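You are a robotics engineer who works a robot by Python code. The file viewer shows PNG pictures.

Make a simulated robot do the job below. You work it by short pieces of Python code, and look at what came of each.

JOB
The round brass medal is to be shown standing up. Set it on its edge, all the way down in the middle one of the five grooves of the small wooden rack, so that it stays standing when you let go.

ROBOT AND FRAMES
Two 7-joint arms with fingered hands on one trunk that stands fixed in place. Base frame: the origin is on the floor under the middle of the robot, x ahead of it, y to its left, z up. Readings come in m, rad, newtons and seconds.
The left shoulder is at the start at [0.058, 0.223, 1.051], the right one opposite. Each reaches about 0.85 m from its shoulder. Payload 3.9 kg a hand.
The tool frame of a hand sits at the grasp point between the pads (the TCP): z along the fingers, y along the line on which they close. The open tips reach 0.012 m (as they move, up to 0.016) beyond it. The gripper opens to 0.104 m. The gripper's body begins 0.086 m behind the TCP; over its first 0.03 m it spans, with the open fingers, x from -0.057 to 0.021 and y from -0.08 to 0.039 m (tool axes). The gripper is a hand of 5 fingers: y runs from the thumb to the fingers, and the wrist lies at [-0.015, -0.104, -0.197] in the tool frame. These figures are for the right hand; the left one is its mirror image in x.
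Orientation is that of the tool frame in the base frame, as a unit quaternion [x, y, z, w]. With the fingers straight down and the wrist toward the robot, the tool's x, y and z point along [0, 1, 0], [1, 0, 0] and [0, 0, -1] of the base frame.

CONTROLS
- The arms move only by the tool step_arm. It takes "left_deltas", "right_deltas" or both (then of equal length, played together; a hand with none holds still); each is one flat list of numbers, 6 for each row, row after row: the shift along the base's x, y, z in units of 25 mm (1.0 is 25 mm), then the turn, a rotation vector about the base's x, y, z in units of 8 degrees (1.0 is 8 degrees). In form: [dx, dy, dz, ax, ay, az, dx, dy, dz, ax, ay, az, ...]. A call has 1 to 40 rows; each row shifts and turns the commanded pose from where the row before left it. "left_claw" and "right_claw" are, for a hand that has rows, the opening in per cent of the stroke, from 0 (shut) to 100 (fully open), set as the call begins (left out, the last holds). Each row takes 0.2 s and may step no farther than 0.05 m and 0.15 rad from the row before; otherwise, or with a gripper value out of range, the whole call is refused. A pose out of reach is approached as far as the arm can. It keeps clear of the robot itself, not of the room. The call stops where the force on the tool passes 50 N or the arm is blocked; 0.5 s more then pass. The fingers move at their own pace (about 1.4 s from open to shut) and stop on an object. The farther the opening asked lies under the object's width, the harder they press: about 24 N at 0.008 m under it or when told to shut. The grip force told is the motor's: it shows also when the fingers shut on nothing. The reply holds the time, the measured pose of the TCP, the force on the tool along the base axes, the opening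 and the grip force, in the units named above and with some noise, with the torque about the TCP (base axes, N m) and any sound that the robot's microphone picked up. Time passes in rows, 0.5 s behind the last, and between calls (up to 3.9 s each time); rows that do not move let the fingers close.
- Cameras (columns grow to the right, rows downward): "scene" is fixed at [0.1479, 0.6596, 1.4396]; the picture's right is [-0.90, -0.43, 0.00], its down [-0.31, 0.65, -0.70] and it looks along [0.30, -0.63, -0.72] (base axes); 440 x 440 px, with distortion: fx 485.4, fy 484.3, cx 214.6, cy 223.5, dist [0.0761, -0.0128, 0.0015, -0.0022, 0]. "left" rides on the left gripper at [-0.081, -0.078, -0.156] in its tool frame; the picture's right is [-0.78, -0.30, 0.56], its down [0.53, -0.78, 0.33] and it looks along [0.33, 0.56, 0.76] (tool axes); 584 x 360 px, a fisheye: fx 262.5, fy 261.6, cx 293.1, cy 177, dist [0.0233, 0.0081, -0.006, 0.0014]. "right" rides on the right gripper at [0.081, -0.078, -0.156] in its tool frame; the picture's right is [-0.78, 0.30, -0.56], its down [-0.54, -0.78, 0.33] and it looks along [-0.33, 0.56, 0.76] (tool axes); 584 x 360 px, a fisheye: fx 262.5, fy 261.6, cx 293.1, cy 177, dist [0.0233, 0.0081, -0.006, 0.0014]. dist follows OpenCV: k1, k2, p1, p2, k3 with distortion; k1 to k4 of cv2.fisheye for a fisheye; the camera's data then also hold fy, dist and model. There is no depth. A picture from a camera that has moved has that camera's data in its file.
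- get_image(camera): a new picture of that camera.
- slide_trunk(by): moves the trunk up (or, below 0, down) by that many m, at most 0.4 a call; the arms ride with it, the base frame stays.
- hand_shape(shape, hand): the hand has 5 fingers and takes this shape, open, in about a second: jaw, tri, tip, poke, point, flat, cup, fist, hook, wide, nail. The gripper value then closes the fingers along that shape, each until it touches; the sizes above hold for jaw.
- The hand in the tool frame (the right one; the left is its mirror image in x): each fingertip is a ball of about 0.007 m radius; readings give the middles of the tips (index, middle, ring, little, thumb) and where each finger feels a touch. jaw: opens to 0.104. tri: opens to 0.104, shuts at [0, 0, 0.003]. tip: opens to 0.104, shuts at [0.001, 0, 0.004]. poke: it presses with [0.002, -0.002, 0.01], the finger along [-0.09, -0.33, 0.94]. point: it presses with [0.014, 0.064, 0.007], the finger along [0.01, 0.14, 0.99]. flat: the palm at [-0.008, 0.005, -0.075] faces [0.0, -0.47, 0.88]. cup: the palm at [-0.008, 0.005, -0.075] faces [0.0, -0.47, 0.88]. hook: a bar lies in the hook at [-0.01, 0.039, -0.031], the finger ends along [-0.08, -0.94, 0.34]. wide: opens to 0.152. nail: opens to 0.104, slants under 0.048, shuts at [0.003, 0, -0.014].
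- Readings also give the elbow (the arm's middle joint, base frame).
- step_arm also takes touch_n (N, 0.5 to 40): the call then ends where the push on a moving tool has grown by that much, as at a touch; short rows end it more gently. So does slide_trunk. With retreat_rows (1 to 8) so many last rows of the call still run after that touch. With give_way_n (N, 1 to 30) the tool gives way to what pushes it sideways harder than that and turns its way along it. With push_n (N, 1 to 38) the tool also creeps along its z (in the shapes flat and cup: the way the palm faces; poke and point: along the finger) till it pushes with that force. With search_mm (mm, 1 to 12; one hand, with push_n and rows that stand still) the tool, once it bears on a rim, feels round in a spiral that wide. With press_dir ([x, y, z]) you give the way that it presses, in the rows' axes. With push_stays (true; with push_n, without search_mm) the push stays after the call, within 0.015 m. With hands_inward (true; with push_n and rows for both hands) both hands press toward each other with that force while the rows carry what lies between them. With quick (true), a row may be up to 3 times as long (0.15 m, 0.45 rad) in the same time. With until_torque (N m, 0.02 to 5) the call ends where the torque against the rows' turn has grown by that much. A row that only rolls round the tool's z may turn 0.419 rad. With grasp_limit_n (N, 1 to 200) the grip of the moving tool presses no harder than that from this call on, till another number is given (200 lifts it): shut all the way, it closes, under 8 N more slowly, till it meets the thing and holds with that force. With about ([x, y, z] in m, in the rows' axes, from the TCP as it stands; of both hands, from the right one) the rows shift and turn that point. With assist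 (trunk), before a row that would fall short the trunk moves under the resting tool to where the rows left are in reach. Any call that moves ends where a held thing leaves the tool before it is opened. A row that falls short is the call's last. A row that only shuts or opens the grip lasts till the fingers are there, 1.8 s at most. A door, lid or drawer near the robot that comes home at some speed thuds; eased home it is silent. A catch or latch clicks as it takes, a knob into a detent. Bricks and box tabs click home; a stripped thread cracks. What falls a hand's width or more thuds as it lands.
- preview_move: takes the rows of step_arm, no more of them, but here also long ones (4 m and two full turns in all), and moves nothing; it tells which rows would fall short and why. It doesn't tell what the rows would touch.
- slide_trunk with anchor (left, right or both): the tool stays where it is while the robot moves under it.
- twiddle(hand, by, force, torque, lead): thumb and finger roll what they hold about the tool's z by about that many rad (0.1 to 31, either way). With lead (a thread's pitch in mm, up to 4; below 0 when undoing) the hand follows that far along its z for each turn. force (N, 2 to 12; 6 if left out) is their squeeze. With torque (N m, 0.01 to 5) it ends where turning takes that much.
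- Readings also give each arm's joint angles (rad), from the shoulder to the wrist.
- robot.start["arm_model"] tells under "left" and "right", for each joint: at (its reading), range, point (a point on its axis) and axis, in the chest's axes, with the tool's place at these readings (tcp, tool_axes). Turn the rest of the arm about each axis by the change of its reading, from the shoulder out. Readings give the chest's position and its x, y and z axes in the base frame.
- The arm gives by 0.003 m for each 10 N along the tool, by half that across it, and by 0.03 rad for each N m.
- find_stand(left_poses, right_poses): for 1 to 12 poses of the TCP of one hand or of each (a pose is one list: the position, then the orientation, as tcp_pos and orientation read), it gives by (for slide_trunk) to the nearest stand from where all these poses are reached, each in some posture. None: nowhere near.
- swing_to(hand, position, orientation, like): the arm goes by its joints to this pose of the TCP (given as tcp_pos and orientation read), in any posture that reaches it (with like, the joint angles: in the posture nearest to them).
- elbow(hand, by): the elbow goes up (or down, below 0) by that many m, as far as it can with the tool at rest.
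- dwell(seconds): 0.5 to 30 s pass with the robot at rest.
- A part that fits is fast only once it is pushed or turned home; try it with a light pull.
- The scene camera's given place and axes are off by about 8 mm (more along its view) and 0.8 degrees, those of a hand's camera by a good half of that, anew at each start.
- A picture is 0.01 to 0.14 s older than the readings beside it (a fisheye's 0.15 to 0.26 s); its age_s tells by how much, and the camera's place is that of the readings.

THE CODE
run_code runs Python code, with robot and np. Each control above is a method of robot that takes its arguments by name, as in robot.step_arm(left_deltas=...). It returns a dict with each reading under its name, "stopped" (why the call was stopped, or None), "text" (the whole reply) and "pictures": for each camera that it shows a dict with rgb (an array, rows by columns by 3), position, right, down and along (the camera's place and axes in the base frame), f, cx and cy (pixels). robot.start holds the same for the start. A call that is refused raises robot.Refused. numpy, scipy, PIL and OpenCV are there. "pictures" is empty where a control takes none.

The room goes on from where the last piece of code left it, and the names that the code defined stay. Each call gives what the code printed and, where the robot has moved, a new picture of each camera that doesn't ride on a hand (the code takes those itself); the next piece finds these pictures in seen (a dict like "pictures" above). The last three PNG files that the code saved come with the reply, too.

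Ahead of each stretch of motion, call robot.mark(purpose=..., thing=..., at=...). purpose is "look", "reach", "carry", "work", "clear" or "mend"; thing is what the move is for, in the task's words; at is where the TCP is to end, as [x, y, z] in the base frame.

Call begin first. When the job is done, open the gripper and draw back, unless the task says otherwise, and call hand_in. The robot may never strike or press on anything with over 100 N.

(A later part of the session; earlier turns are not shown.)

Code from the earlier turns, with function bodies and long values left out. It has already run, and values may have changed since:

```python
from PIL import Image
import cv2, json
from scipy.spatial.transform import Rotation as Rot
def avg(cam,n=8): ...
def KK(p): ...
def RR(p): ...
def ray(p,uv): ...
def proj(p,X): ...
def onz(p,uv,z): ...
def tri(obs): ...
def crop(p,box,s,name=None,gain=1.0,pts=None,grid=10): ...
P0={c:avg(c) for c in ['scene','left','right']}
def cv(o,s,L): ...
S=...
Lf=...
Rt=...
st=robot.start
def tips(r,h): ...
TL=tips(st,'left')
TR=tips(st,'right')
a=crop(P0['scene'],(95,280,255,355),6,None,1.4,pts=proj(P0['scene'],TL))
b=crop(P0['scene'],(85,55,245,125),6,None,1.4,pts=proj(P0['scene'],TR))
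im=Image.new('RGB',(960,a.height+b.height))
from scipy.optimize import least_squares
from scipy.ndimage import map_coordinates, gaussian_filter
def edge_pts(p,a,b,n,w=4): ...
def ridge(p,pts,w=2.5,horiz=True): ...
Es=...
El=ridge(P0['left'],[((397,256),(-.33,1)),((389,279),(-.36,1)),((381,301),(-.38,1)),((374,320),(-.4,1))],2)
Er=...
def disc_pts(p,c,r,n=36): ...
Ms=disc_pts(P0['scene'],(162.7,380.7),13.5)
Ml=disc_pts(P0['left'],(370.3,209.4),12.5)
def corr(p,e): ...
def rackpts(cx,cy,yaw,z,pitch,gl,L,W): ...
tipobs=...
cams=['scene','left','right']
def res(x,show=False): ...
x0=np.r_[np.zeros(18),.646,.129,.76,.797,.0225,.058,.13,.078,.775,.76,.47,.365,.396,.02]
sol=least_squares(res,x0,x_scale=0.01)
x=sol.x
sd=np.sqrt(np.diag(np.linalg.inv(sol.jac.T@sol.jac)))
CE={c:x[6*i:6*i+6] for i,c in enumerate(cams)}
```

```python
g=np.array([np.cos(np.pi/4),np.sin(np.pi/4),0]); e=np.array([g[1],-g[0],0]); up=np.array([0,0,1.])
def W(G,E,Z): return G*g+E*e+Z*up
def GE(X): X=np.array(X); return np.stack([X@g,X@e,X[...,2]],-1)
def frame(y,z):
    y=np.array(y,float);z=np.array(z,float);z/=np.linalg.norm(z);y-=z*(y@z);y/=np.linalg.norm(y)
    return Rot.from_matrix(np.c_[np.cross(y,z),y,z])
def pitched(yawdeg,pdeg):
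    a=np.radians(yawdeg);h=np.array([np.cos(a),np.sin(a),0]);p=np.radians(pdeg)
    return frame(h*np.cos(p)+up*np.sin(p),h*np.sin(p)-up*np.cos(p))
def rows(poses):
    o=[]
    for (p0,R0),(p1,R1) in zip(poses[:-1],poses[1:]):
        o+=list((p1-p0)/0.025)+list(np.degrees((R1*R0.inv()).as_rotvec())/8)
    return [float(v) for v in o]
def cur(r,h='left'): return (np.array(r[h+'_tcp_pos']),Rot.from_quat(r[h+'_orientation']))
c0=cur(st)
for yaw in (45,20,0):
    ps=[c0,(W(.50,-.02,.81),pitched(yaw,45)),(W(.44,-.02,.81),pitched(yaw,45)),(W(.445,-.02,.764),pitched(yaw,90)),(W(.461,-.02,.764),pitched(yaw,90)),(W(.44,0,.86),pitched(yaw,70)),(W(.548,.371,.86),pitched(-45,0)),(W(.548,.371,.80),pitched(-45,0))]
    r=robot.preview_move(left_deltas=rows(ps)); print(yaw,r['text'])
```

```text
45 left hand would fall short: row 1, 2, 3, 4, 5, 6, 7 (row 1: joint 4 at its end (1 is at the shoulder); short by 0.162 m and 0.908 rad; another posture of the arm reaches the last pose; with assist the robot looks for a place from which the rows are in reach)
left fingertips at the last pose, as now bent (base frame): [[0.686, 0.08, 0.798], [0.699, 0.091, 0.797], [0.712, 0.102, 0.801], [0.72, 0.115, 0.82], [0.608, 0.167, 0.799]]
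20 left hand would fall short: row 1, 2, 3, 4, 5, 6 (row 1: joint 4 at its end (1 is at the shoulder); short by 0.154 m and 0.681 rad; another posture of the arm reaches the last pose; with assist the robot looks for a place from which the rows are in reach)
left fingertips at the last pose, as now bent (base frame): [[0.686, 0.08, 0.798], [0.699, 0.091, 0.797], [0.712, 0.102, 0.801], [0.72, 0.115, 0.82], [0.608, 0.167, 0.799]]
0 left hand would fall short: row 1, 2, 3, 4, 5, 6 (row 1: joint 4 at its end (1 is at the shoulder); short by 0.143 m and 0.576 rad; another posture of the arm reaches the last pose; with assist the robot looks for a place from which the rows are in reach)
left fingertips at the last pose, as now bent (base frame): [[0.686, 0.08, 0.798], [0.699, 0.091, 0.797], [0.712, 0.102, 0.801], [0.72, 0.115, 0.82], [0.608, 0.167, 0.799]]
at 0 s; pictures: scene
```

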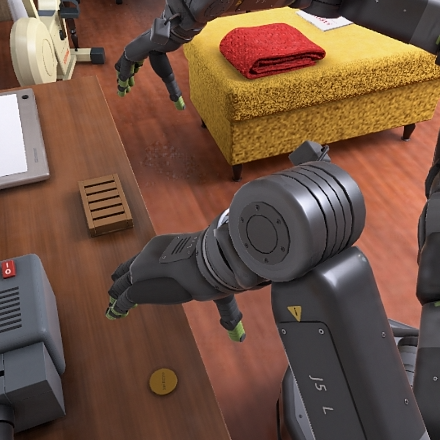

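```python
AM=st['arm_model']; CH=(np.array(st['chest position']),np.array(st['chest axes']).T)
def fk(h,q,ch=None):
    ch=ch or CH; m=AM[h]; R=np.eye(3); t=np.zeros(3); pts=[];axs=[]
    for i in range(7):
        a=np.array(m['axis'][i]);a/=np.linalg.norm(a);p=np.array(m['point'][i])
        pts.append(R@p+t);axs.append(R@a)
        Ri=cv2.Rodrigues(a*(q[i]-m['at'][i]))[0]
        t=R@(p-Ri@p)+t; R=R@Ri
    P=ch[0]+ch[1]@(R@np.array(m['tcp'])+t); O=ch[1]@R@np.array(m['tool_axes']).T
    return P,O,np.array(pts)@ch[1].T+ch[0],np.array(axs)@ch[1].T
print(fk('left',st['left_joint angles'])[:3])
def ik(h,P,R,q0,ch=None,it=60):
    lo,hi=np.array(AM[h]['range']).T; q=np.clip(np.array(q0,float),lo+.03,hi-.03); Rm=R.as_matrix()
    for _ in range(it):
        p,O,pts,ax=fk(h,q,ch); er=np.r_[P-p,0.25*cv2.Rodrigues(Rm@O.T)[0][:,0]]
        if np.linalg.norm(er)<2e-4: break
        J=np.r_[np.cross(ax,p-pts).T,0.25*ax.T]
        free=np.ones(7,bool)
        for k in range(3):
            Jf=J*free; dq=Jf.T@np.linalg.solve(Jf@Jf.T+4e-4*np.eye(6),er)
            bad=((q+dq<lo+.03)&(q<=lo+.031))|((q+dq>hi-.03)&(q>=hi-.031))
            if not bad.any(): break
            free&=~bad
        dq*=min(1,0.4/max(abs(dq).max(),1e-9)); q=np.clip(q+dq,lo+.03,hi-.03)
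    return q,np.linalg.norm(er)
rng=np.random.default_rng(0)
def sols(h,P,R,ch=None,n=14):
    lo,hi=np.array(AM[h]['range']).T; out=[]
    for i in range(n):
        q,er=ik(h,P,R,st[h+'_joint angles'] if i==0 else rng.uniform(lo,hi),ch)
        if er<1e-3: out.append((min((q-lo).min(),(hi-q).min()),q))
    return sorted(out,key=lambda a:-a[0])
def pose7(P,R): return [float(v) for v in np.r_[P,R.as_quat()]]
for h in ('left','right'):
  for flip in (0,1):
    for yaw in (-15,0,20,45,70,90,110):
        R=pitched(yaw,90)*Rot.from_euler('z',180*flip,degrees=True); P=W(.461,-.02,.764)
        s=sols(h,P,R,n=10)
        f=robot.find_stand(**{h+'_poses':[pose7(P,R)]})
        print(h,'thumb top' if flip else 'thumb under',yaw,len(s),(round(s[0][0],2),s[0][1].round(2),fk(h,s[0][1])[2][3].round(2)) if s else '',f.get('by'))
print(f)
```

```text
(array([0.3106, 0.4107, 1.0018]), array([[ 0.0005,  1.    ,  0.0007],
       [ 1.    , -0.0005,  0.0011],
       [ 0.0011,  0.0007, -1.    ]]), array([[0.0587, 0.1538, 1.0508],
       [0.0587, 0.2233, 1.0508],
       [0.0458, 0.3176, 1.0262],
       [0.0287, 0.543 , 0.9831],
       [0.0901, 0.5175, 1.0563],
       [0.206 , 0.4255, 1.199 ],
       [0.2392, 0.4255, 1.155 ]]))
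left thumb under -15 2 (np.float64(0.12), array([-0.09, -0.28,  1.03,  1.74, -0.81,  1.51,  1.27]), array([-0.01,  0.15,  0.74])) 0.0
left thumb under 0 5 (np.float64(0.58), array([-0.57,  0.79, -0.27,  1.83,  0.82,  1.41, -0.38]), array([-0.09,  0.45,  0.87])) 0.0
left thumb under 20 5 (np.float64(0.37), array([-0.39,  0.82, -0.6 ,  1.89,  1.09,  1.64, -0.86]), array([-0.05,  0.46,  0.85])) 0.0
left thumb under 45 6 (np.float64(0.49), array([-0.4 ,  0.35, -0.34,  1.88, -2.19, -1.52,  2.04]), array([-0.09,  0.33,  0.78])) 0.0
left thumb under 70 2 (np.float64(0.23), array([-0.27, -0.18, -0.04,  1.76, -2.46, -1.45,  1.97]), array([-0.06,  0.17,  0.75])) 0.0
left thumb under 90 7 (np.float64(0.15), array([-0.07, -0.25,  0.01,  1.61,  0.68,  1.67, -1.4 ]), array([0.  , 0.14, 0.74])) 0.0
left thumb under 110 4 (np.float64(0.06), array([ 0.16, -0.34,  0.19,  1.43, -2.53, -1.87,  1.61]), array([0.07, 0.12, 0.74])) 0.0
left thumb top -15 6 (np.float64(0.04), array([-0.47, -0.05,  0.8 ,  2.47,  1.09, -1.26,  2.35]), array([-0.13,  0.22,  0.78])) 0.0
left thumb top 0 0  0.1
left thumb top 20 0  0.1
left thumb top 45 0  0.1
left thumb top 70 1 (np.float64(0.03), array([ 1.86,  0.44, -2.54,  2.35,  1.05, -1.8 ,  0.15]), array([0.36, 0.35, 1.07])) 0.0
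left thumb top 90 5 (np.float64(0.15), array([ 1.79,  0.55, -2.34,  2.16,  1.27, -1.86,  0.13]), array([0.35, 0.38, 1.05])) 0.0
left thumb top 110 4 (np.float64(0.07), array([ 1.71,  0.65, -2.16,  1.95,  1.43, -1.94,  0.16]), array([0.33, 0.41, 1.03])) 0.0
right thumb under -15 0  None
right thumb under 0 0  None
right thumb under 20 0  None
right thumb under 45 6 (np.float64(0.06), array([ 0.46, -0.35, -1.55,  0.92, -2.26, -1.13,  2.41]), array([ 0.15, -0.09,  0.76])) None
right thumb under 70 4 (np.float64(0.13), array([ 0.83, -0.27, -1.89,  0.97,  1.1 ,  1.13, -0.35]), array([ 0.24, -0.12,  0.8 ])) -0.1
right thumb under 90 4 (np.float64(0.11), array([ 0.81, -0.29, -1.66,  0.77, -2.63, -1.12, -2.87]), array([ 0.24, -0.11,  0.8 ])) -0.1
right thumb under 110 0  -0.1
right thumb top -15 0  None
right thumb top 0 0  None
right thumb top 20 0  None
right thumb top 45 0  None
right thumb top 70 3 (np.float64(0.05), array([ 0.54, -0.26, -1.28,  1.65,  0.14, -1.08, -2.95]), array([ 0.18, -0.12,  0.76])) 0.0
right thumb top 90 4 (np.float64(0.23), array([ 0.81, -0.17, -1.32,  1.58, -2.43,  0.94, -0.12]), array([ 0.25, -0.15,  0.8 ])) 0.0
right thumb top 110 5 (np.float64(0.24), array([ 1.19, -0.16, -1.55,  1.36, -1.64,  0.74, -0.63]), array([ 0.33, -0.15,  0.88])) -0.1
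{'stopped': None, 'text': 'by: -0.1', 'by': -0.1, 'pictures': {}}
at 0 s; pictures: scene
```

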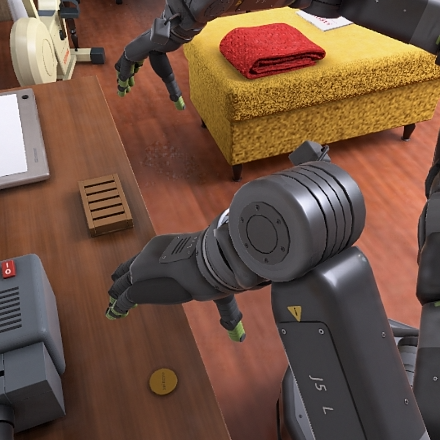

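```python
FT=np.array([0.0028,0.0585,0.0038])  # midway index/middle, open jaw
def tipat(X,R,off=FT): return (np.array(X)-R.apply(off),R)
def interp(a,b,n):
    rv=(b[1]*a[1].inv()).as_rotvec()
    return [(a[0]+(b[0]-a[0])*s,Rot.from_rotvec(rv*s)*a[1]) for s in np.linspace(0,1,n+1)[1:]]
def plan(yaw,yawp,p=30):
    R1=pitched(yaw,p);Rp=pitched(yawp,90)
    return [tipat(W(.543,-.02,.80),R1),tipat(W(.543,-.02,.773),R1),tipat(W(.484,-.02,.773),R1),tipat(W(.48,-.02,.783),R1),
        (W(.435,-.02,.764),Rp),(W(.461,-.02,.764),Rp),(W(.455,-.01,.80),Rp),(W(.47,.15,.88),pitched(0,45)),(W(.548,.371,.85),pitched(-45,0)),(W(.548,.371,.80),pitched(-45,0))]
for D in (0.06,0.1,0.14):
  for yaw,yawp in ((20,20),(25,35),(30,45)):
    ps=[c0]+[(P-D*up,R) for P,R in [c0]+plan(yaw,yawp)]
    r=robot.preview_move(left_deltas=rows(ps)); print(D,yaw,yawp,r['text'].split('\n')[0])
print(r.keys())
```

```text
0.06 20 20 left hand would fall short: row 2, 3, 4, 5, 6, 7, 8, 9, 10 (row 2: joint 4 at its end (1 is at the shoulder); short by 0.194 m and 0.541 rad; another posture of the arm reaches the last pose; with assist the robot looks for a place from which the rows are in reach)
0.06 25 35 left hand would fall short: row 2, 3, 4, 5, 6, 7, 8, 9, 10 (row 2: joint 4 at its end (1 is at the shoulder); short by 0.196 m and 0.576 rad; another posture of the arm reaches the last pose; with assist the robot looks for a place from which the rows are in reach)
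0.06 30 45 left hand would fall short: row 2, 3, 4, 5, 6, 7, 8, 9, 10 (row 2: joint 4 at its end (1 is at the shoulder); short by 0.197 m and 0.628 rad; another posture of the arm reaches the last pose; with assist the robot looks for a place from which the rows are in reach)
0.1 20 20 left hand would fall short: row 2, 3, 4, 5, 6, 7, 8, 9, 10 (row 2: joint 4 at its end (1 is at the shoulder); short by 0.2 m and 0.559 rad; another posture of the arm reaches the last pose; with assist the robot looks for a place from which the rows are in reach)
0.1 25 35 left hand would fall short: row 2, 3, 4, 5, 6, 7, 8, 9, 10 (row 2: joint 4 at its end (1 is at the shoulder); short by 0.203 m and 0.593 rad; another posture of the arm reaches the last pose; with assist the robot looks for a place from which the rows are in reach)
0.1 30 45 left hand would fall short: row 2, 3, 4, 5, 6, 7, 8, 9, 10 (row 2: joint 4 at its end (1 is at the shoulder); short by 0.206 m and 0.663 rad; another posture of the arm reaches the last pose; with assist the robot looks for a place from which the rows are in reach)
0.14 20 20 left hand would fall short: row 2 (row 2: joint 4 at its end (1 is at the shoulder); short by 0.184 m and 0.506 rad; another posture of the arm reaches the last pose; with assist the robot looks for a place from which the rows are in reach)
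0.14 25 35 left hand would fall short: row 2, 6 (row 2: joint 4 at its end (1 is at the shoulder); short by 0.195 m and 0.576 rad; another posture of the arm reaches the last pose; with assist the robot looks for a place from which the rows are in reach)
0.14 30 45 left hand would fall short: row 2, 3, 4, 5, 6, 7, 8, 9 (row 2: joint 4 at its end (1 is at the shoulder); short by 0.202 m and 0.646 rad; another posture of the arm reaches the last pose; with assist the robot looks for a place from which the rows are in reach)
dict_keys(['stopped', 'text', 'left hand would fall short', 'left fingertips at the last pose, as now bent (base frame)', 'pictures'])
at 0 s; pictures: scene
```

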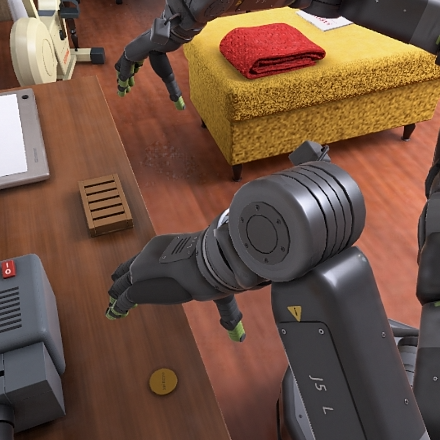

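```python
WR=np.array([0.015,-0.104,-0.197]); SH=np.array([0.0587,0.2233,1.0508])
q=np.array(st['left_joint angles'])
for q4 in (1.0,2.0,2.314,2.4,2.48,2.51):
    q[3]=q4; print(q4,np.linalg.norm(fk('left',q)[2][5]-SH))
def wd(ps,D=0): return np.array([np.linalg.norm(P+R.apply(WR)-SH-D*up) for P,R in ps])
for D in (0,0.06,0.1,0.14,0.18):
    ps=[c0]+plan(20,20); print(D,wd(ps,D).round(3),[round(wd(interp(a,b,10),D).min(),3) for a,b in zip(ps[:-1],ps[1:])])
for D in (0.1,0.14,0.18):
  for yaw,yawp in ((20,20),(25,35)):
    pl=plan(yaw,yawp)
    ps=[c0]+[(P-D*up,R) for P,R in [c0,(W(.53,-.04,.88),pitched(5,8))]+pl]
    r=robot.preview_move(left_deltas=rows(ps)); print(D,yaw,yawp,r['text'].split('\n')[0])
```

```text
1.0 0.5721816505447969
2.0 0.37461170250004705
2.314 0.29080690672275766
2.4 0.26655143622126654
2.48 0.2435669459081241
2.51 0.2348521098478976
0 [0.291 0.206 0.227 0.199 0.188 0.396 0.401 0.365 0.198 0.528 0.531] [np.float64(0.176), np.float64(0.208), np.float64(0.199), np.float64(0.188), np.float64(0.204), np.float64(0.396), np.float64(0.365), np.float64(0.198), np.float64(0.217), np.float64(0.528)]
0.06 [0.266 0.255 0.278 0.256 0.245 0.455 0.46  0.423 0.235 0.532 0.54 ] [np.float64(0.198), np.float64(0.257), np.float64(0.256), np.float64(0.245), np.float64(0.262), np.float64(0.456), np.float64(0.423), np.float64(0.235), np.float64(0.248), np.float64(0.533)]
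0.1 [0.255 0.29  0.314 0.294 0.284 0.495 0.499 0.462 0.265 0.538 0.55 ] [np.float64(0.213), np.float64(0.292), np.float64(0.294), np.float64(0.284), np.float64(0.301), np.float64(0.495), np.float64(0.462), np.float64(0.265), np.float64(0.274), np.float64(0.539)]
0.14 [0.251 0.326 0.351 0.333 0.323 0.535 0.538 0.502 0.297 0.548 0.563] [np.float64(0.228), np.float64(0.328), np.float64(0.333), np.float64(0.323), np.float64(0.34), np.float64(0.535), np.float64(0.502), np.float64(0.297), np.float64(0.304), np.float64(0.549)]
0.18 [0.253 0.363 0.388 0.372 0.362 0.574 0.578 0.541 0.331 0.559 0.578] [np.float64(0.243), np.float64(0.365), np.float64(0.372), np.float64(0.362), np.float64(0.38), np.float64(0.575), np.float64(0.541), np.float64(0.331), np.float64(0.335), np.float64(0.561)]
0.1 20 20 every row is in reach
0.1 25 35 every row is in reach
0.14 20 20 every row is in reach
0.14 25 35 left hand would fall short: row 7 (row 7: the arm would meet the robot's body; short by 0.018 m and 1.047 rad; another posture of the arm reaches the last pose; with assist the robot looks for a place from which the rows are in reach)
0.18 20 20 every row is in reach
0.18 25 35 left hand would fall short: row 5 (row 5: the arm would meet the robot's body; short by 0.023 m and 0.0 rad; another posture of the arm reaches the last pose; with assist the robot looks for a place from which the rows are in reach)
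at 0 s; pictures: scene
```

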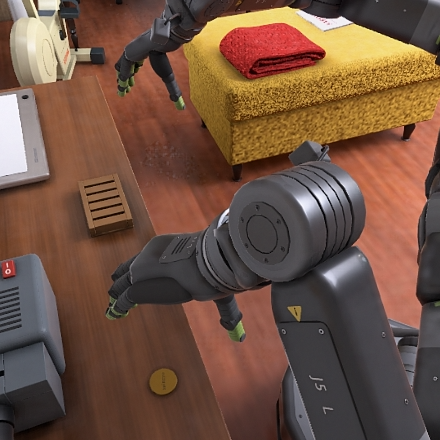

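```python
C0={c:corr(P0[c],CE[c]) for c in cams}
print('proj bottom',GE(onz(C0['scene'],[(64.5,368),(65,414),(55,298)],.762)))
for nm,a,b in [('lens box top corner',(45.5,379.5),(277,157)),('switch',(8,268),(280.5,74)),('top corner far',(34,255),(305,65)),('top corner near',(43,331),(273,134)),('lens box bottom',(65,414),(299,192.5))]:
    X,er=tri([(C0['scene'],a),(C0['left'],b)]); print(nm,GE(X),er)
X,er=tri([(C0['right'],(37,268)),(C0['left'],(436.5,142))]); print('handle',GE(X),er)
print('handle ends',GE(onz(C0['left'],[(436.5,142),(429,182)],X[2])))
print('table corner',GE(onz(C0['left'],[(370,332)],.762)))
```

```text
proj bottom [[ 0.6674  0.0511  0.762 ]
 [ 0.675  -0.0179  0.762 ]
 [ 0.6663  0.1833  0.762 ]]
lens box top corner [0.6854 0.0082 0.8378] [array([-4.1, -6.3]), array([1.6, 5.6])]
switch [0.7026 0.1493 0.8948] [array([0.2, 0.7]), array([-0.1, -0.6])]
top corner far [0.6696 0.1755 0.8809] [array([0.1, 0.5]), array([-0.1, -0.4])]
top corner near [0.6694 0.0366 0.8882] [array([-0.5, -0.7]), array([0.2, 0.7])]
lens box bottom [ 0.6734 -0.023   0.7721] [array([-0.,  0.]), array([-0., -0.])]
handle [0.4733 0.1517 0.6719] [array([-0.2, -0.7]), array([0.5, 0.1])]
handle ends [[0.4744 0.1517 0.6719]
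 [0.473  0.0693 0.6719]]
table corner [[ 0.4723 -0.1969  0.762 ]]
at 0 s; pictures: none, as the robot has not moved
```

```python
robot.mark(purpose='reach',thing='brass medal',at=[float(v) for v in plan(20,20)[1][0]])
r=robot.slide_trunk(by=0.1,anchor='left'); print(r['text'])
last=r
pl=plan(20,20)
ps=[cur(r),(W(.53,-.04,.88),pitched(5,8))]+pl
print(robot.preview_move(left_deltas=rows(ps))['text'])
```

```text
t: 2.2
left_tcp_pos: [0.3101, 0.4126, 0.9984]
left_orientation: [0.707, 0.707, -0.001, 0.0]
left_wrist_force: [-1.0, -0.4, 0.3]
left_torque: [-0.02, -0.02, -0.01]
left_gripper_width: 0.1038
left_finger_force: 0.2
left_shape: jaw
left_fingertips: [[-0.0059, 0.0579, 0.003], [0.0114, 0.059, 0.0045], [0.0276, 0.0599, 0.0011], [0.0435, 0.0566, -0.0184], [0.0, -0.0593, 0.0019]]
left_joint angles: [-0.504, 1.114, 0.997, 2.372, 1.288, -1.524, 0.396]
left_elbow: [-0.0352, 0.5246, 1.04]
right_tcp_pos: [0.5942, 0.0102, 1.0595]
right_orientation: [0.707, 0.707, 0.001, 0.002]
right_wrist_force: [0.4, -0.5, -0.7]
right_torque: [-0.04, -0.02, 0.02]
right_gripper_width: 0.1038
right_finger_force: 0.0
right_shape: jaw
right_fingertips: [[0.0054, 0.0583, 0.003], [-0.0117, 0.0591, 0.0043], [-0.0285, 0.0588, 0.0], [-0.0431, 0.0564, -0.0187], [0.0002, -0.0591, 0.0015]]
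right_joint angles: [1.826, 0.206, -1.56, 1.326, -1.977, 1.391, -1.984]
right_elbow: [0.342, -0.2712, 1.223]
trunk travel left (down, up): [-0.275, 0.116]
chest position: [-0.0138, 0.0024, 1.1597]
chest axes: [[0.9987, -0.0001, -0.0515], [0.0, 1.0, -0.002], [0.0515, 0.002, 0.9987]]
left hand would fall short: row 6, 9 (row 6: the arm would meet the robot's body; short by 0.017 m and 0.855 rad; another posture of the arm reaches the last pose; with assist the robot looks for a place from which the rows are in reach)
left fingertips at the last pose, as now bent (base frame): [[0.686, 0.079, 0.8], [0.699, 0.09, 0.799], [0.712, 0.101, 0.803], [0.72, 0.114, 0.822], [0.608, 0.166, 0.801]]
at 2 s; pictures: scene
```

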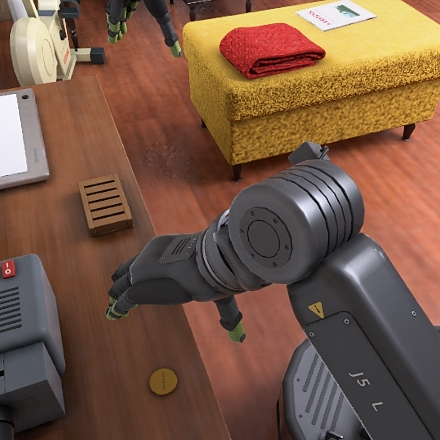

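```python
CH=(np.array(last['chest position']),np.array(last['chest axes']).T); SH=fk('left',last['left_joint angles'])[2][1]; print(SH)
c1=cur(last)
def pv(ps): return robot.preview_move(left_deltas=rows(ps))['text'].split('\n')[0]
for yaw,yawp in ((20,20),(20,10),(20,0),(15,10),(15,15),(20,30)):
    pl=plan(yaw,yawp)
    ps=[c1,(W(.53,-.04,.88),pitched(5,8))]+pl[:4]+interp(pl[3],pl[4],8)+pl[5:7]+interp(pl[6],pl[7],8)+interp(pl[7],pl[8],4)+pl[9:]
    print(yaw,yawp,pv(ps))
```

```text
[0.0248 0.2234 1.1582]
20 20 left hand would fall short: row 7, 23 (row 7: the arm would meet the robot's body; short by 0.001 m and 0.07 rad; another posture of the arm reaches the last pose; with assist the robot looks for a place from which the rows are in reach)
20 10 every row is in reach
20 0 every row is in reach
15 10 every row is in reach
15 15 every row is in reach
20 30 left hand would fall short: row 7 (row 7: the arm would meet the robot's body; short by 0.002 m and 0.105 rad; another posture of the arm reaches the last pose; with assist the robot looks for a place from which the rows are in reach)
at 2 s; pictures: scene
```

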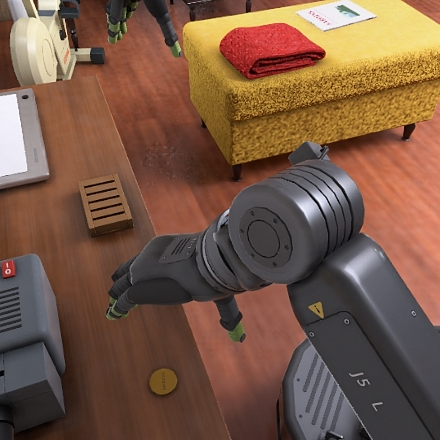

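```python
from scipy.interpolate import PchipInterpolator
from scipy.spatial.transform import RotationSpline
def smooth(wps,vp=0.03,vr=0.11,ease=True,nmin=3):
    d=[max(np.linalg.norm(b[0]-a[0])/vp,(b[1]*a[1].inv()).magnitude()/vr,1e-3) for a,b in zip(wps[:-1],wps[1:])]
    T=np.r_[0,np.cumsum(d)]
    Pi=PchipInterpolator(T,np.array([w[0] for w in wps])); Ri=RotationSpline(T,Rot.concatenate([w[1] for w in wps]))
    n=max(int(np.ceil(T[-1]))+(2 if ease else 0),nmin)
    v=np.ones(n)
    if ease:
        v[0]=v[-1]=0.35
        if n>4: v[1]=v[-2]=0.75
    s=np.r_[0,np.cumsum(v)]/v.sum()*T[-1]
    return [(Pi(t),Ri(t)) for t in s]
def chk(ps):
    return max(np.linalg.norm(b[0]-a[0]) for a,b in zip(ps[:-1],ps[1:])),max((b[1]*a[1].inv()).magnitude() for a,b in zip(ps[:-1],ps[1:])),len(ps)-1
def show(r):
    P,R=cur(r); print('stopped',r['stopped'],'t',r['t'],'GE',GE(P),'F',r['left_wrist_force'],'T',r['left_torque'],'w',r['left_gripper_width'],r['left_finger_force'],'q',r['left_joint angles'])
    print('tips GE',GE(tips(r,'left')).round(4).tolist())
    for l in r['text'].split('\n'):
        if not l.startswith(('left_','right_','t:','chest','trunk')) or 'touch' in l: print('  >',l)
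R1=pitched(15,28)
hover=tipat(W(.544,-.02,.797),R1)
ps=smooth([c1,(W(.52,-.045,.90),pitched(4,6)),hover]); print(chk(ps),pv(ps),wd(ps,0.107).min())
for P,R in ps: print(GE(P+R.apply(np.array(last['left_fingertips'])))[[1,4]].round(3).tolist())
if pv(ps)=='every row is in reach':
    robot.mark(purpose='reach',thing='brass medal',at=[float(v) for v in hover[0]])
    last=robot.step_arm(left_deltas=rows(ps)); show(last)
    P1={c:avg(c) for c in ['left','scene']}; r1=last
    crop(P1['left'],(0,0,584,360),2,'a.png',1.6,grid=40)
```

```text
(np.float64(0.028567163307987982), 0.10434709253708824, 10) every row is in reach 0.2821999271460578
[[0.561, -0.039, 0.994], [0.469, -0.114, 0.997]]
[[0.563, -0.035, 0.985], [0.471, -0.11, 0.987]]
[[0.567, -0.028, 0.966], [0.474, -0.102, 0.965]]
[[0.571, -0.021, 0.94], [0.477, -0.093, 0.937]]
[[0.573, -0.016, 0.915], [0.477, -0.086, 0.908]]
[[0.571, -0.014, 0.89], [0.474, -0.082, 0.877]]
[[0.569, -0.015, 0.867], [0.47, -0.077, 0.845]]
[[0.565, -0.017, 0.845], [0.465, -0.073, 0.813]]
[[0.559, -0.02, 0.822], [0.46, -0.071, 0.779]]
[[0.552, -0.025, 0.805], [0.455, -0.07, 0.755]]
[[0.549, -0.027, 0.797], [0.452, -0.07, 0.743]]
stopped None t 5.4 GE [ 0.4943 -0.0425  0.7771] F [0.1, 0.0, 0.4] T [0.02, -0.03, 0.04] w 0.1038 0.0 q [-0.665, 0.297, 0.319, 2.265, 0.03, -0.518, 0.442]
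tips GE [[0.5369, -0.0109, 0.8014], [0.547, -0.025, 0.8006], [0.5544, -0.0394, 0.8041], [0.552, -0.0592, 0.8199], [0.4498, -0.0685, 0.7478]]
  > left joints allow a turn about the tool's z of: [1.047, -0.524]
at 5 s; pictures: scene, a.png
```

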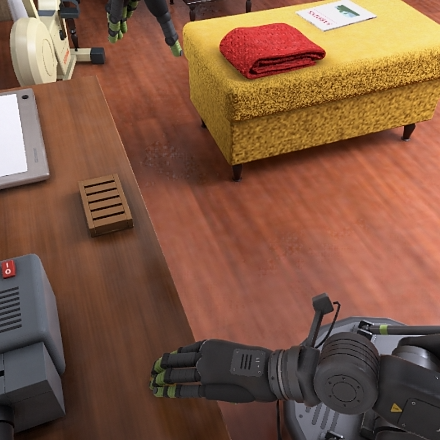

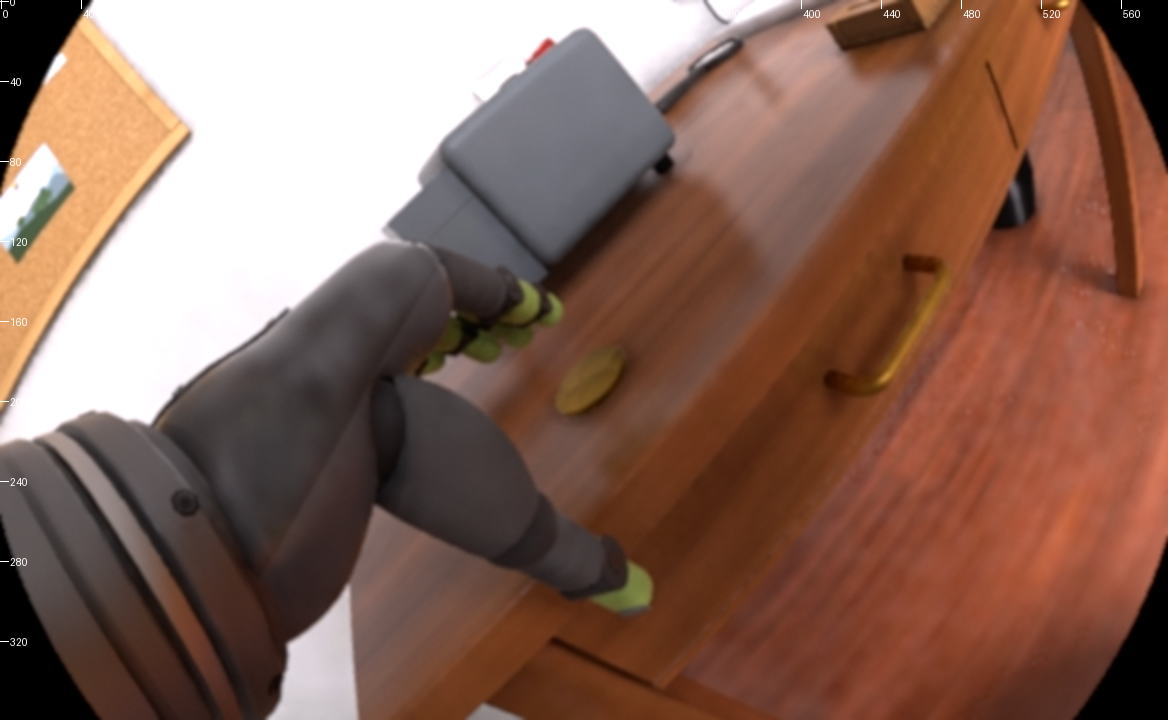

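```python
rr=robot.get_image(camera='left'); print(rr['text']); print(rr['pictures']['left']['position'],P1['left']['position'])
P1={c:avg(c) for c in ['left','scene']}
C1=corr(P1['left'],CE['left'])
th=np.linspace(0,2*np.pi,24,endpoint=False)
def circ(c,r=.0197): return np.array(c)+r*np.c_[np.cos(th),np.sin(th),0*th]
pts=np.r_[proj(C1,circ([.3657,.3938,.7655])),proj(C1,[W(.4732,E,.762) for E in np.arange(-.2,.3,.02)])]
crop(P1['left'],(265,160,325,220),14,'a.png',2.2,pts=pts)
crop(P1['left'],(180,20,500,360),3,'b.png',2.0,pts=pts,grid=20)
```

```text
taken
[0.2039 0.2646 0.8773] [0.2039 0.2646 0.8773]
at 5 s; pictures: a.png, b.png
```

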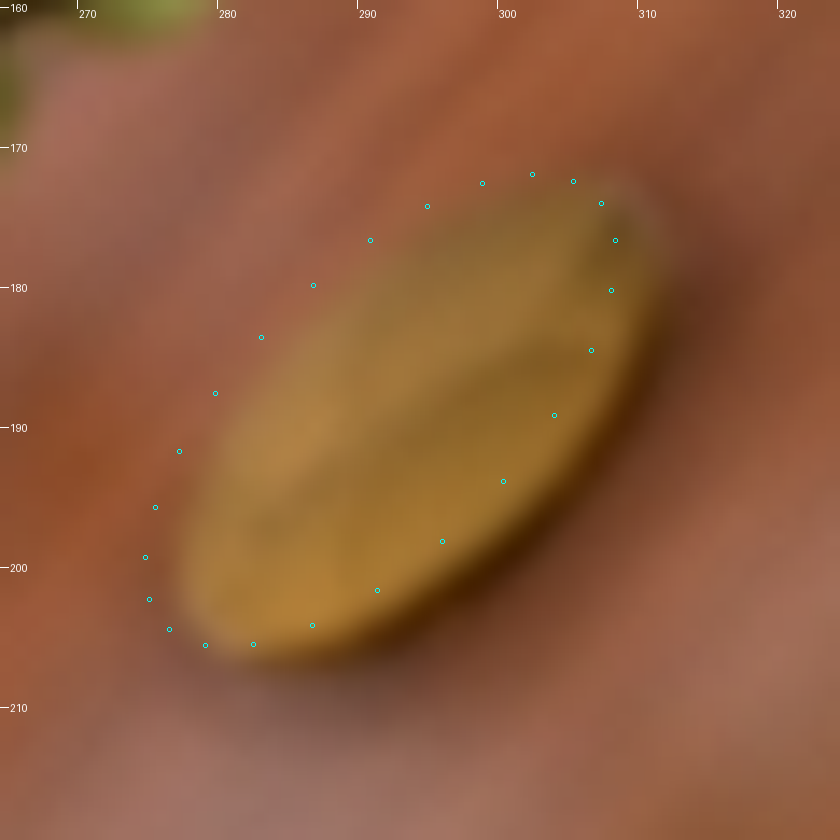

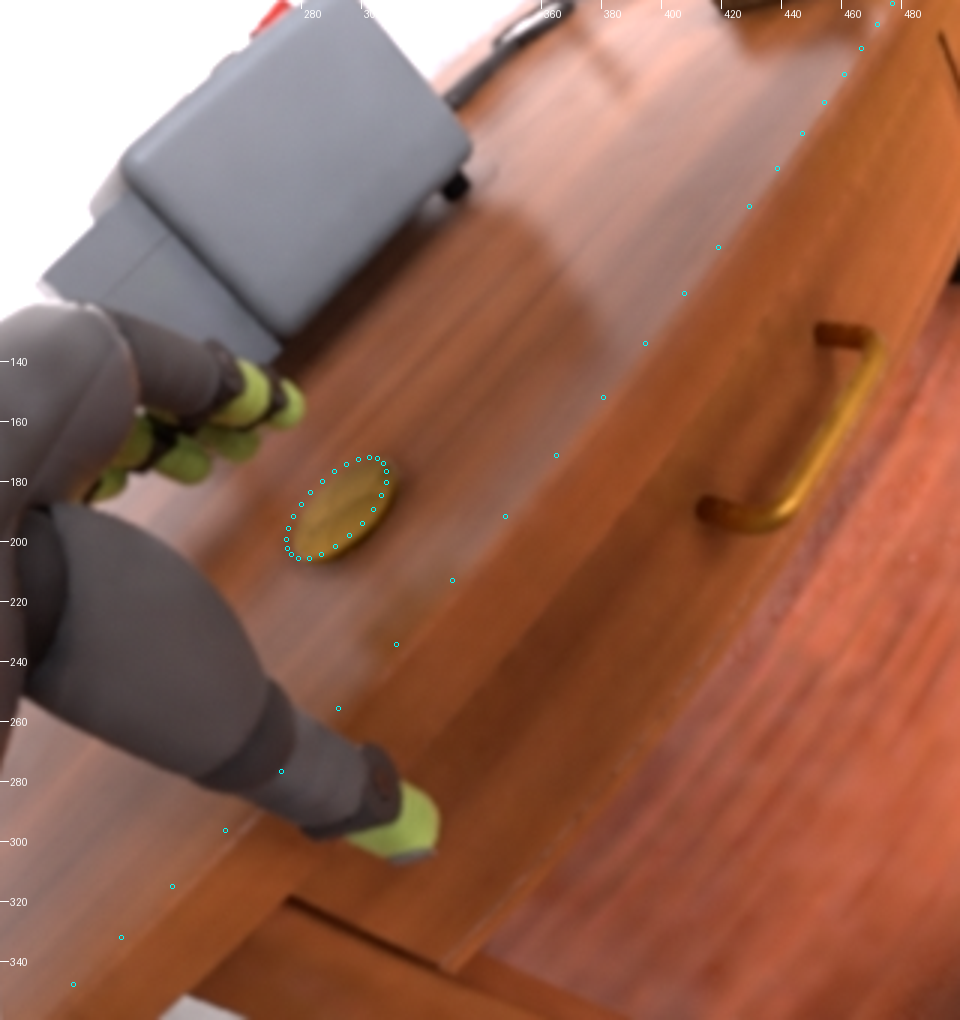

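```python
Pt,Rt0=cur(st)
CAMR=Rt0.inv()*Rot.from_matrix(RR(P0['left']).T); CAMP=Rt0.inv().apply(P0['left']['position']-Pt); print(CAMP,CAMR.as_matrix().T)
def toolpose(p):
    R=Rot.from_matrix(RR(p).T)*CAMR.inv(); return p['position']-R.apply(CAMP),R
tp=toolpose(P1['left']); print(GE(tp[0]),GE(hover[0]),GE(cur(last)[0]),(tp[1]*R1.inv()).as_rotvec(),(cur(last)[1]*R1.inv()).as_rotvec())
def step_edge(p,uvs,chan,w=6,half=4):
    out=[]
    for i in range(len(uvs)):
        t=uvs[min(i+1,len(uvs)-1)]-uvs[max(i-1,0)];t/=np.linalg.norm(t);nn=np.array([-t[1],t[0]]);o=np.arange(-w,w+.01,.1);c=uvs[i]
        prof=np.mean([map_coordinates(chan,((c+t*k)[None]+o[:,None]*nn).T[::-1],order=3) for k in range(-half,half+1)],0)
        out.append(c+nn*o[np.argmax(abs(np.gradient(prof)))])
    return np.array(out)
rgb=P1['left']['rgb']; ch=gaussian_filter(rgb[...,2]/(rgb[...,0]+1),0.8)
uv=proj(C1,[W(.4732,E,.7595) for E in [-.18,-.16,-.14,-.04,-.02,0,.02,.04,.06,.08,.1,.12,.14,.18,.22]])
E1=step_edge(P1['left'],uv,ch); print((E1-uv).round(1))
M1=cv((265,160),14,[(180,570),(195,490),(250,385),(330,295),(420,235),(520,195),(590,185),(645,215),(655,280),(625,370),(560,470),(480,555),(390,620),(290,655),(215,635)])
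crop(P1['left'],(180,20,500,360),3,'b.png',2.0,pts=E1,grid=20)
def res2(x,show=False):
    r=list(res(x[:32],show)); zt,ey,ed,mx,my,mr=x[26:32]
    C=corr(corr(P1['left'],x[6:12]),x[32:38]); r+=list(x[32:35]/.0005)+list(x[35:38]/.002)
    n=np.array([np.cos(ey),np.sin(ey)])
    d=onz(C,E1,zt)[:,:2]@n-ed; r+=list(d/0.0015)
    if show: print((d*1000).round(1))
    d=np.linalg.norm(onz(C,M1,zt+.003)[:,:2]-[mx,my],axis=1)-mr; r+=list(d/0.001)
    if show: print((d*1000).round(1))
    return np.array(r)
sol=least_squares(res2,np.r_[x,np.zeros(6)],x_scale=0.01); x2=sol.x; res2(x2,True)
sd=np.sqrt(np.diag(np.linalg.inv(sol.jac.T@sol.jac)))
print(sol.cost);print(x2[:18].reshape(3,6));print(x2[18:26],sd[18:26]);print(x2[26:],sd[26:]); print('medal',GE([x2[29],x2[30],0]),'rack',GE([x2[18],x2[19],x2[21]]))
```

```text
[-0.08   -0.0763 -0.1553] [[-0.7761 -0.297   0.5562]
 [ 0.5354 -0.7764  0.3325]
 [ 0.3331  0.5559  0.7616]]
[ 0.4928 -0.0421  0.776 ] [ 0.4963 -0.0443  0.7729] [ 0.4943 -0.0425  0.7771] [ 0.0026  0.0026 -0.002 ] [ 0.0019  0.0049 -0.0024]
[[-3.7 -3.9]
 [-0.9 -0.9]
 [ 1.9  1.8]
 [ 2.2  2. ]
 [ 2.1  1.8]
 [-0.2 -0.2]
 [-0.3 -0.3]
 [-1.  -0.8]
 [-0.9 -0.7]
 [-0.4 -0.3]
 [-0.5 -0.4]
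 [-0.7 -0.5]
 [-0.4 -0.3]
 [-0.4 -0.3]
 [-0.5 -0.3]]
scene [ 0.6 -0.6]
scene [ 0.1 -0.2]
scene [-0.1  0.1]
scene [0.6 0.9]
left [-0.7  0.4]
left [ 0.2 -0.3]
left [ 1.3 -0.5]
left [-0.4 -0.2]
right [0.4 0.3]
right [-0.3 -0.6]
right [0.1 0.2]
right [-0.4  1. ]
scene [ 0.5  1.2  0.8  0.4 -0.6 -1.5 -0.5  0.5]
left [0.1 0.3 0.4 0.6]
right [ 0.2 -0.   0.2 -0.  -0.4 -0.3 -2.4]
bot scene [0.3 0.3]
bot scene [ 0. -0.]
bot right [-0.5  0.5]
bot right [-1.   1.3]
bot left [0.3 0.2]
bot left [0.  0.5]
[ 6.4  1.  -3.7 -3.9 -3.6 -0.1 -0.   1.1  1.   0.2  0.4  0.9  0.3  0.4  0.7]
[-0.6 -0.2  0.6  0.9 -0.2 -0.7 -0.1  0.4  0.4  0.2  0.2  0.4  0.5  0.1 -0.8]
48.167732791469184
[[-0.0056  0.0019  0.0091  0.0012  0.0003 -0.0046]
 [ 0.0036  0.0043 -0.0022  0.0122 -0.0172 -0.0035]
 [ 0.0019  0.0014 -0.0017 -0.0019 -0.0018 -0.0024]]
[0.6508 0.1246 0.7854 0.7838 0.0241 0.0594 0.1396 0.0789] [0.0013 0.001  0.0035 0.0013 0.0002 0.0004 0.0007 0.0005]
[ 0.7606  0.7859  0.4732  0.366   0.3934  0.0198 -0.0003  0.0001  0.      0.0006  0.0009  0.0002] [0.0011 0.0023 0.0009 0.0009 0.0008 0.0002 0.0005 0.0005 0.0005 0.0018 0.0018 0.0015]
medal [ 0.537  -0.0193  0.    ] rack [0.5483 0.3721 0.7838]
at 5 s; pictures: b.png
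```

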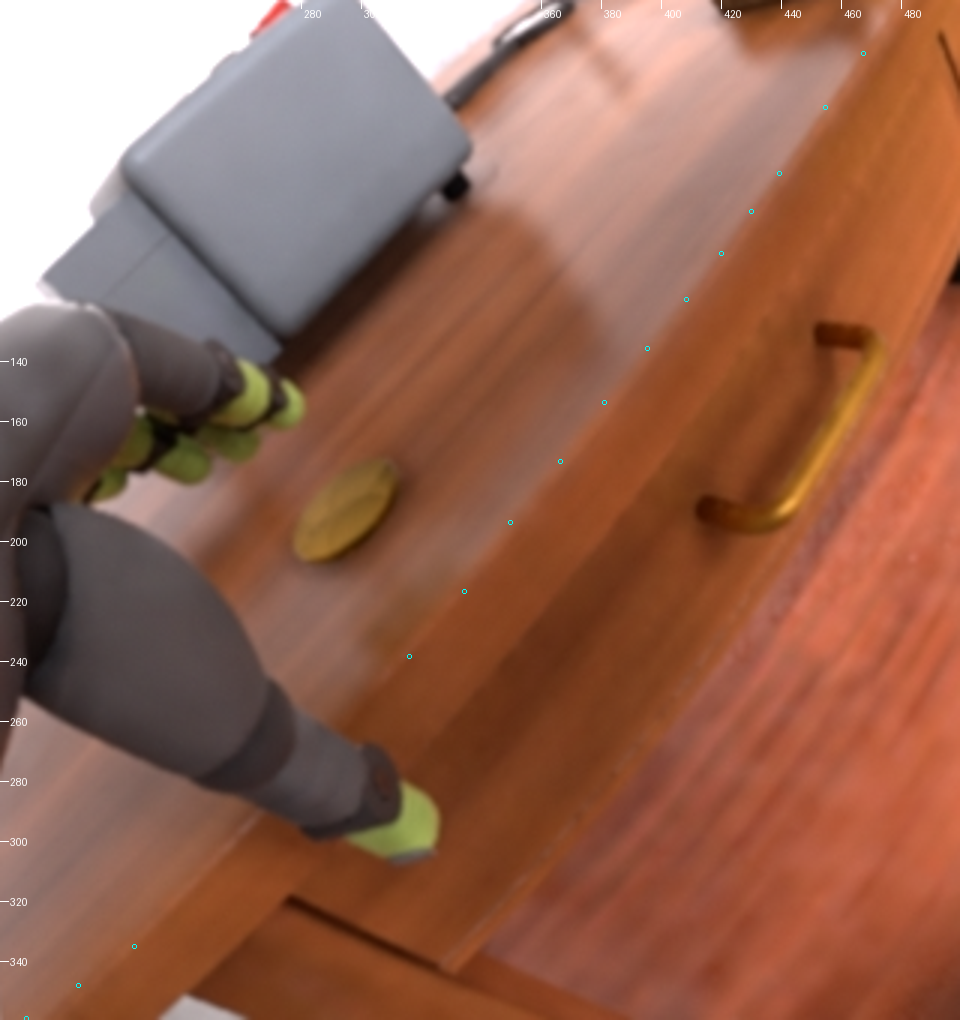

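```python
x=x2[:32]; CE={c:x[6*i:6*i+6] for i,c in enumerate(cams)}
CAMP=np.array([-0.081,-0.078,-0.156])
def mv(dl): return [float(v) for d in dl for v in list(np.array(d)/0.025)+[0,0,0]]
dl=[W(.001,-.0005,-.009),W(.0005,-.0005,-.009),W(0,0,-.006),W(0,0,-.002)]+[W(0,0,-.001)]*8
robot.mark(purpose='reach',thing='brass medal',at=[float(v) for v in tipat(W(.544,-.0195,.771),R1)[0]])
last=robot.step_arm(left_deltas=mv(dl),touch_n=2.5); show(last); print(last['left_fingertips'])
P2=avg('left'); tp=toolpose(P2); print(GE(tp[0]))
crop(P2,(220,110,380,250),6,'a.png',2.0,grid=20)
```

```text
stopped stopped in row 12 (left hand): the force on the tool changed by as much as was asked; the commanded pose now lies on the row's line, as far along as the tool got t 9.0 GE [ 0.4977 -0.0445  0.7441] F [0.1, -0.3, 0.7] T [0.04, -0.08, 0.0] w 0.104 0.0 q [-0.644, 0.262, 0.298, 2.157, 0.0, -0.414, 0.426]
tips GE [[0.5418, -0.0126, 0.769], [0.5507, -0.0265, 0.7694], [0.5576, -0.0417, 0.7717], [0.555, -0.0615, 0.7873], [0.4534, -0.0702, 0.7142]]
  > left_touch: [-, [0.0107, 0.057, 0.0096], -, -, -]
  > left joints allow a turn about the tool's z of: [1.396, -0.349]
  > stopped in row 12 (left hand): the force on the tool changed by as much as was asked; the commanded pose now lies on the row's line, as far along as the tool got
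[[-0.0055, 0.0595, 0.0038], [0.011, 0.0603, 0.0039], [0.0276, 0.0599, 0.0011], [0.0435, 0.0566, -0.0184], [0.0, -0.0593, 0.0019]]
[ 0.4982 -0.0448  0.7452]
at 9 s; pictures: scene, a.png
```

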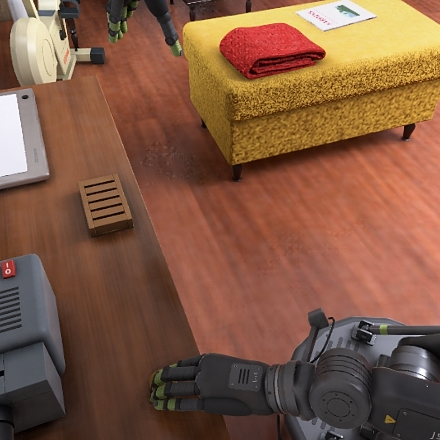

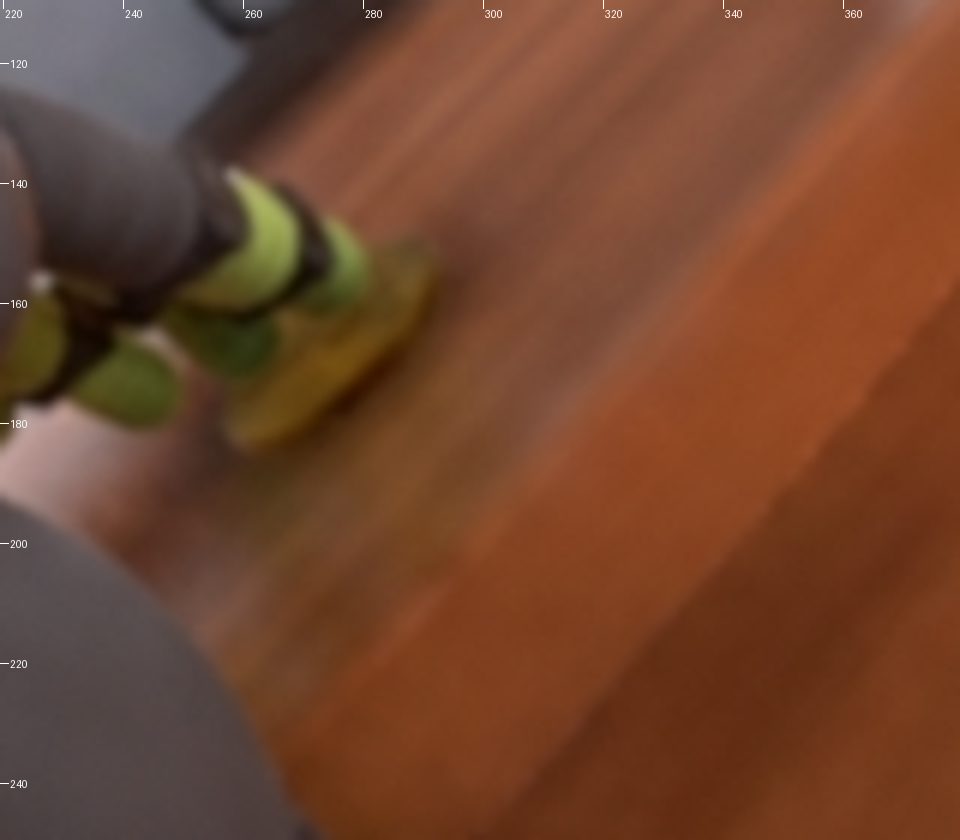

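```python
steps=np.array([2,4,6,7,7,7,7,6,5,4,2,1])*1e-3; print(steps.sum())
robot.mark(purpose='work',thing='brass medal',at=[float(v) for v in cur(last)[0]-g*0.058])
last=robot.step_arm(left_deltas=mv([-g*s for s in steps]),push_n=3,press_dir=[0,0,-1]); show(last); print(last['left_fingertips'])
P3={c:avg(c) for c in ['left','scene']}; r3=last; tp=toolpose(P3['left']); print(GE(tp[0]))
C=corr(P3['left'],CE['left'])
pts=np.r_[proj(C,circ(W(.479,-.0193,.7635))),proj(C,[W(.4732,E,.7606) for E in np.arange(-.1,.1,.01)])]
crop(P3['left'],(220,120,330,220),9,'a.png',2.2,pts=pts)
crop(P3['scene'],(170,340,240,410),12,'b.png',1.8)
```

```text
0.05800000000000001
stopped None t 11.9 GE [ 0.4386 -0.0456  0.7431] F [0.9, 0.9, 3.7] T [0.04, -0.13, 0.05] w 0.104 0.1 q [-0.768, 0.106, 0.262, 2.248, -0.089, -0.34, 0.386]
tips GE [[0.481, -0.0126, 0.7678], [0.4907, -0.0289, 0.7678], [0.4984, -0.0429, 0.7708], [0.4958, -0.0628, 0.7864], [0.3943, -0.0712, 0.7131]]
  > left_touch: [[-0.0073, 0.0561, 0.0083], [0.0109, 0.0574, 0.0087], -, -, -]
  > left joints allow a turn about the tool's z of: [1.222, -0.175]
[[-0.0074, 0.0586, 0.0037], [0.0116, 0.0588, 0.0038], [0.0276, 0.0599, 0.0011], [0.0435, 0.0566, -0.0184], [0.0, -0.0593, 0.0019]]
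[ 0.4398 -0.0447  0.7447]
at 12 s; pictures: scene, a.png, b.png
```

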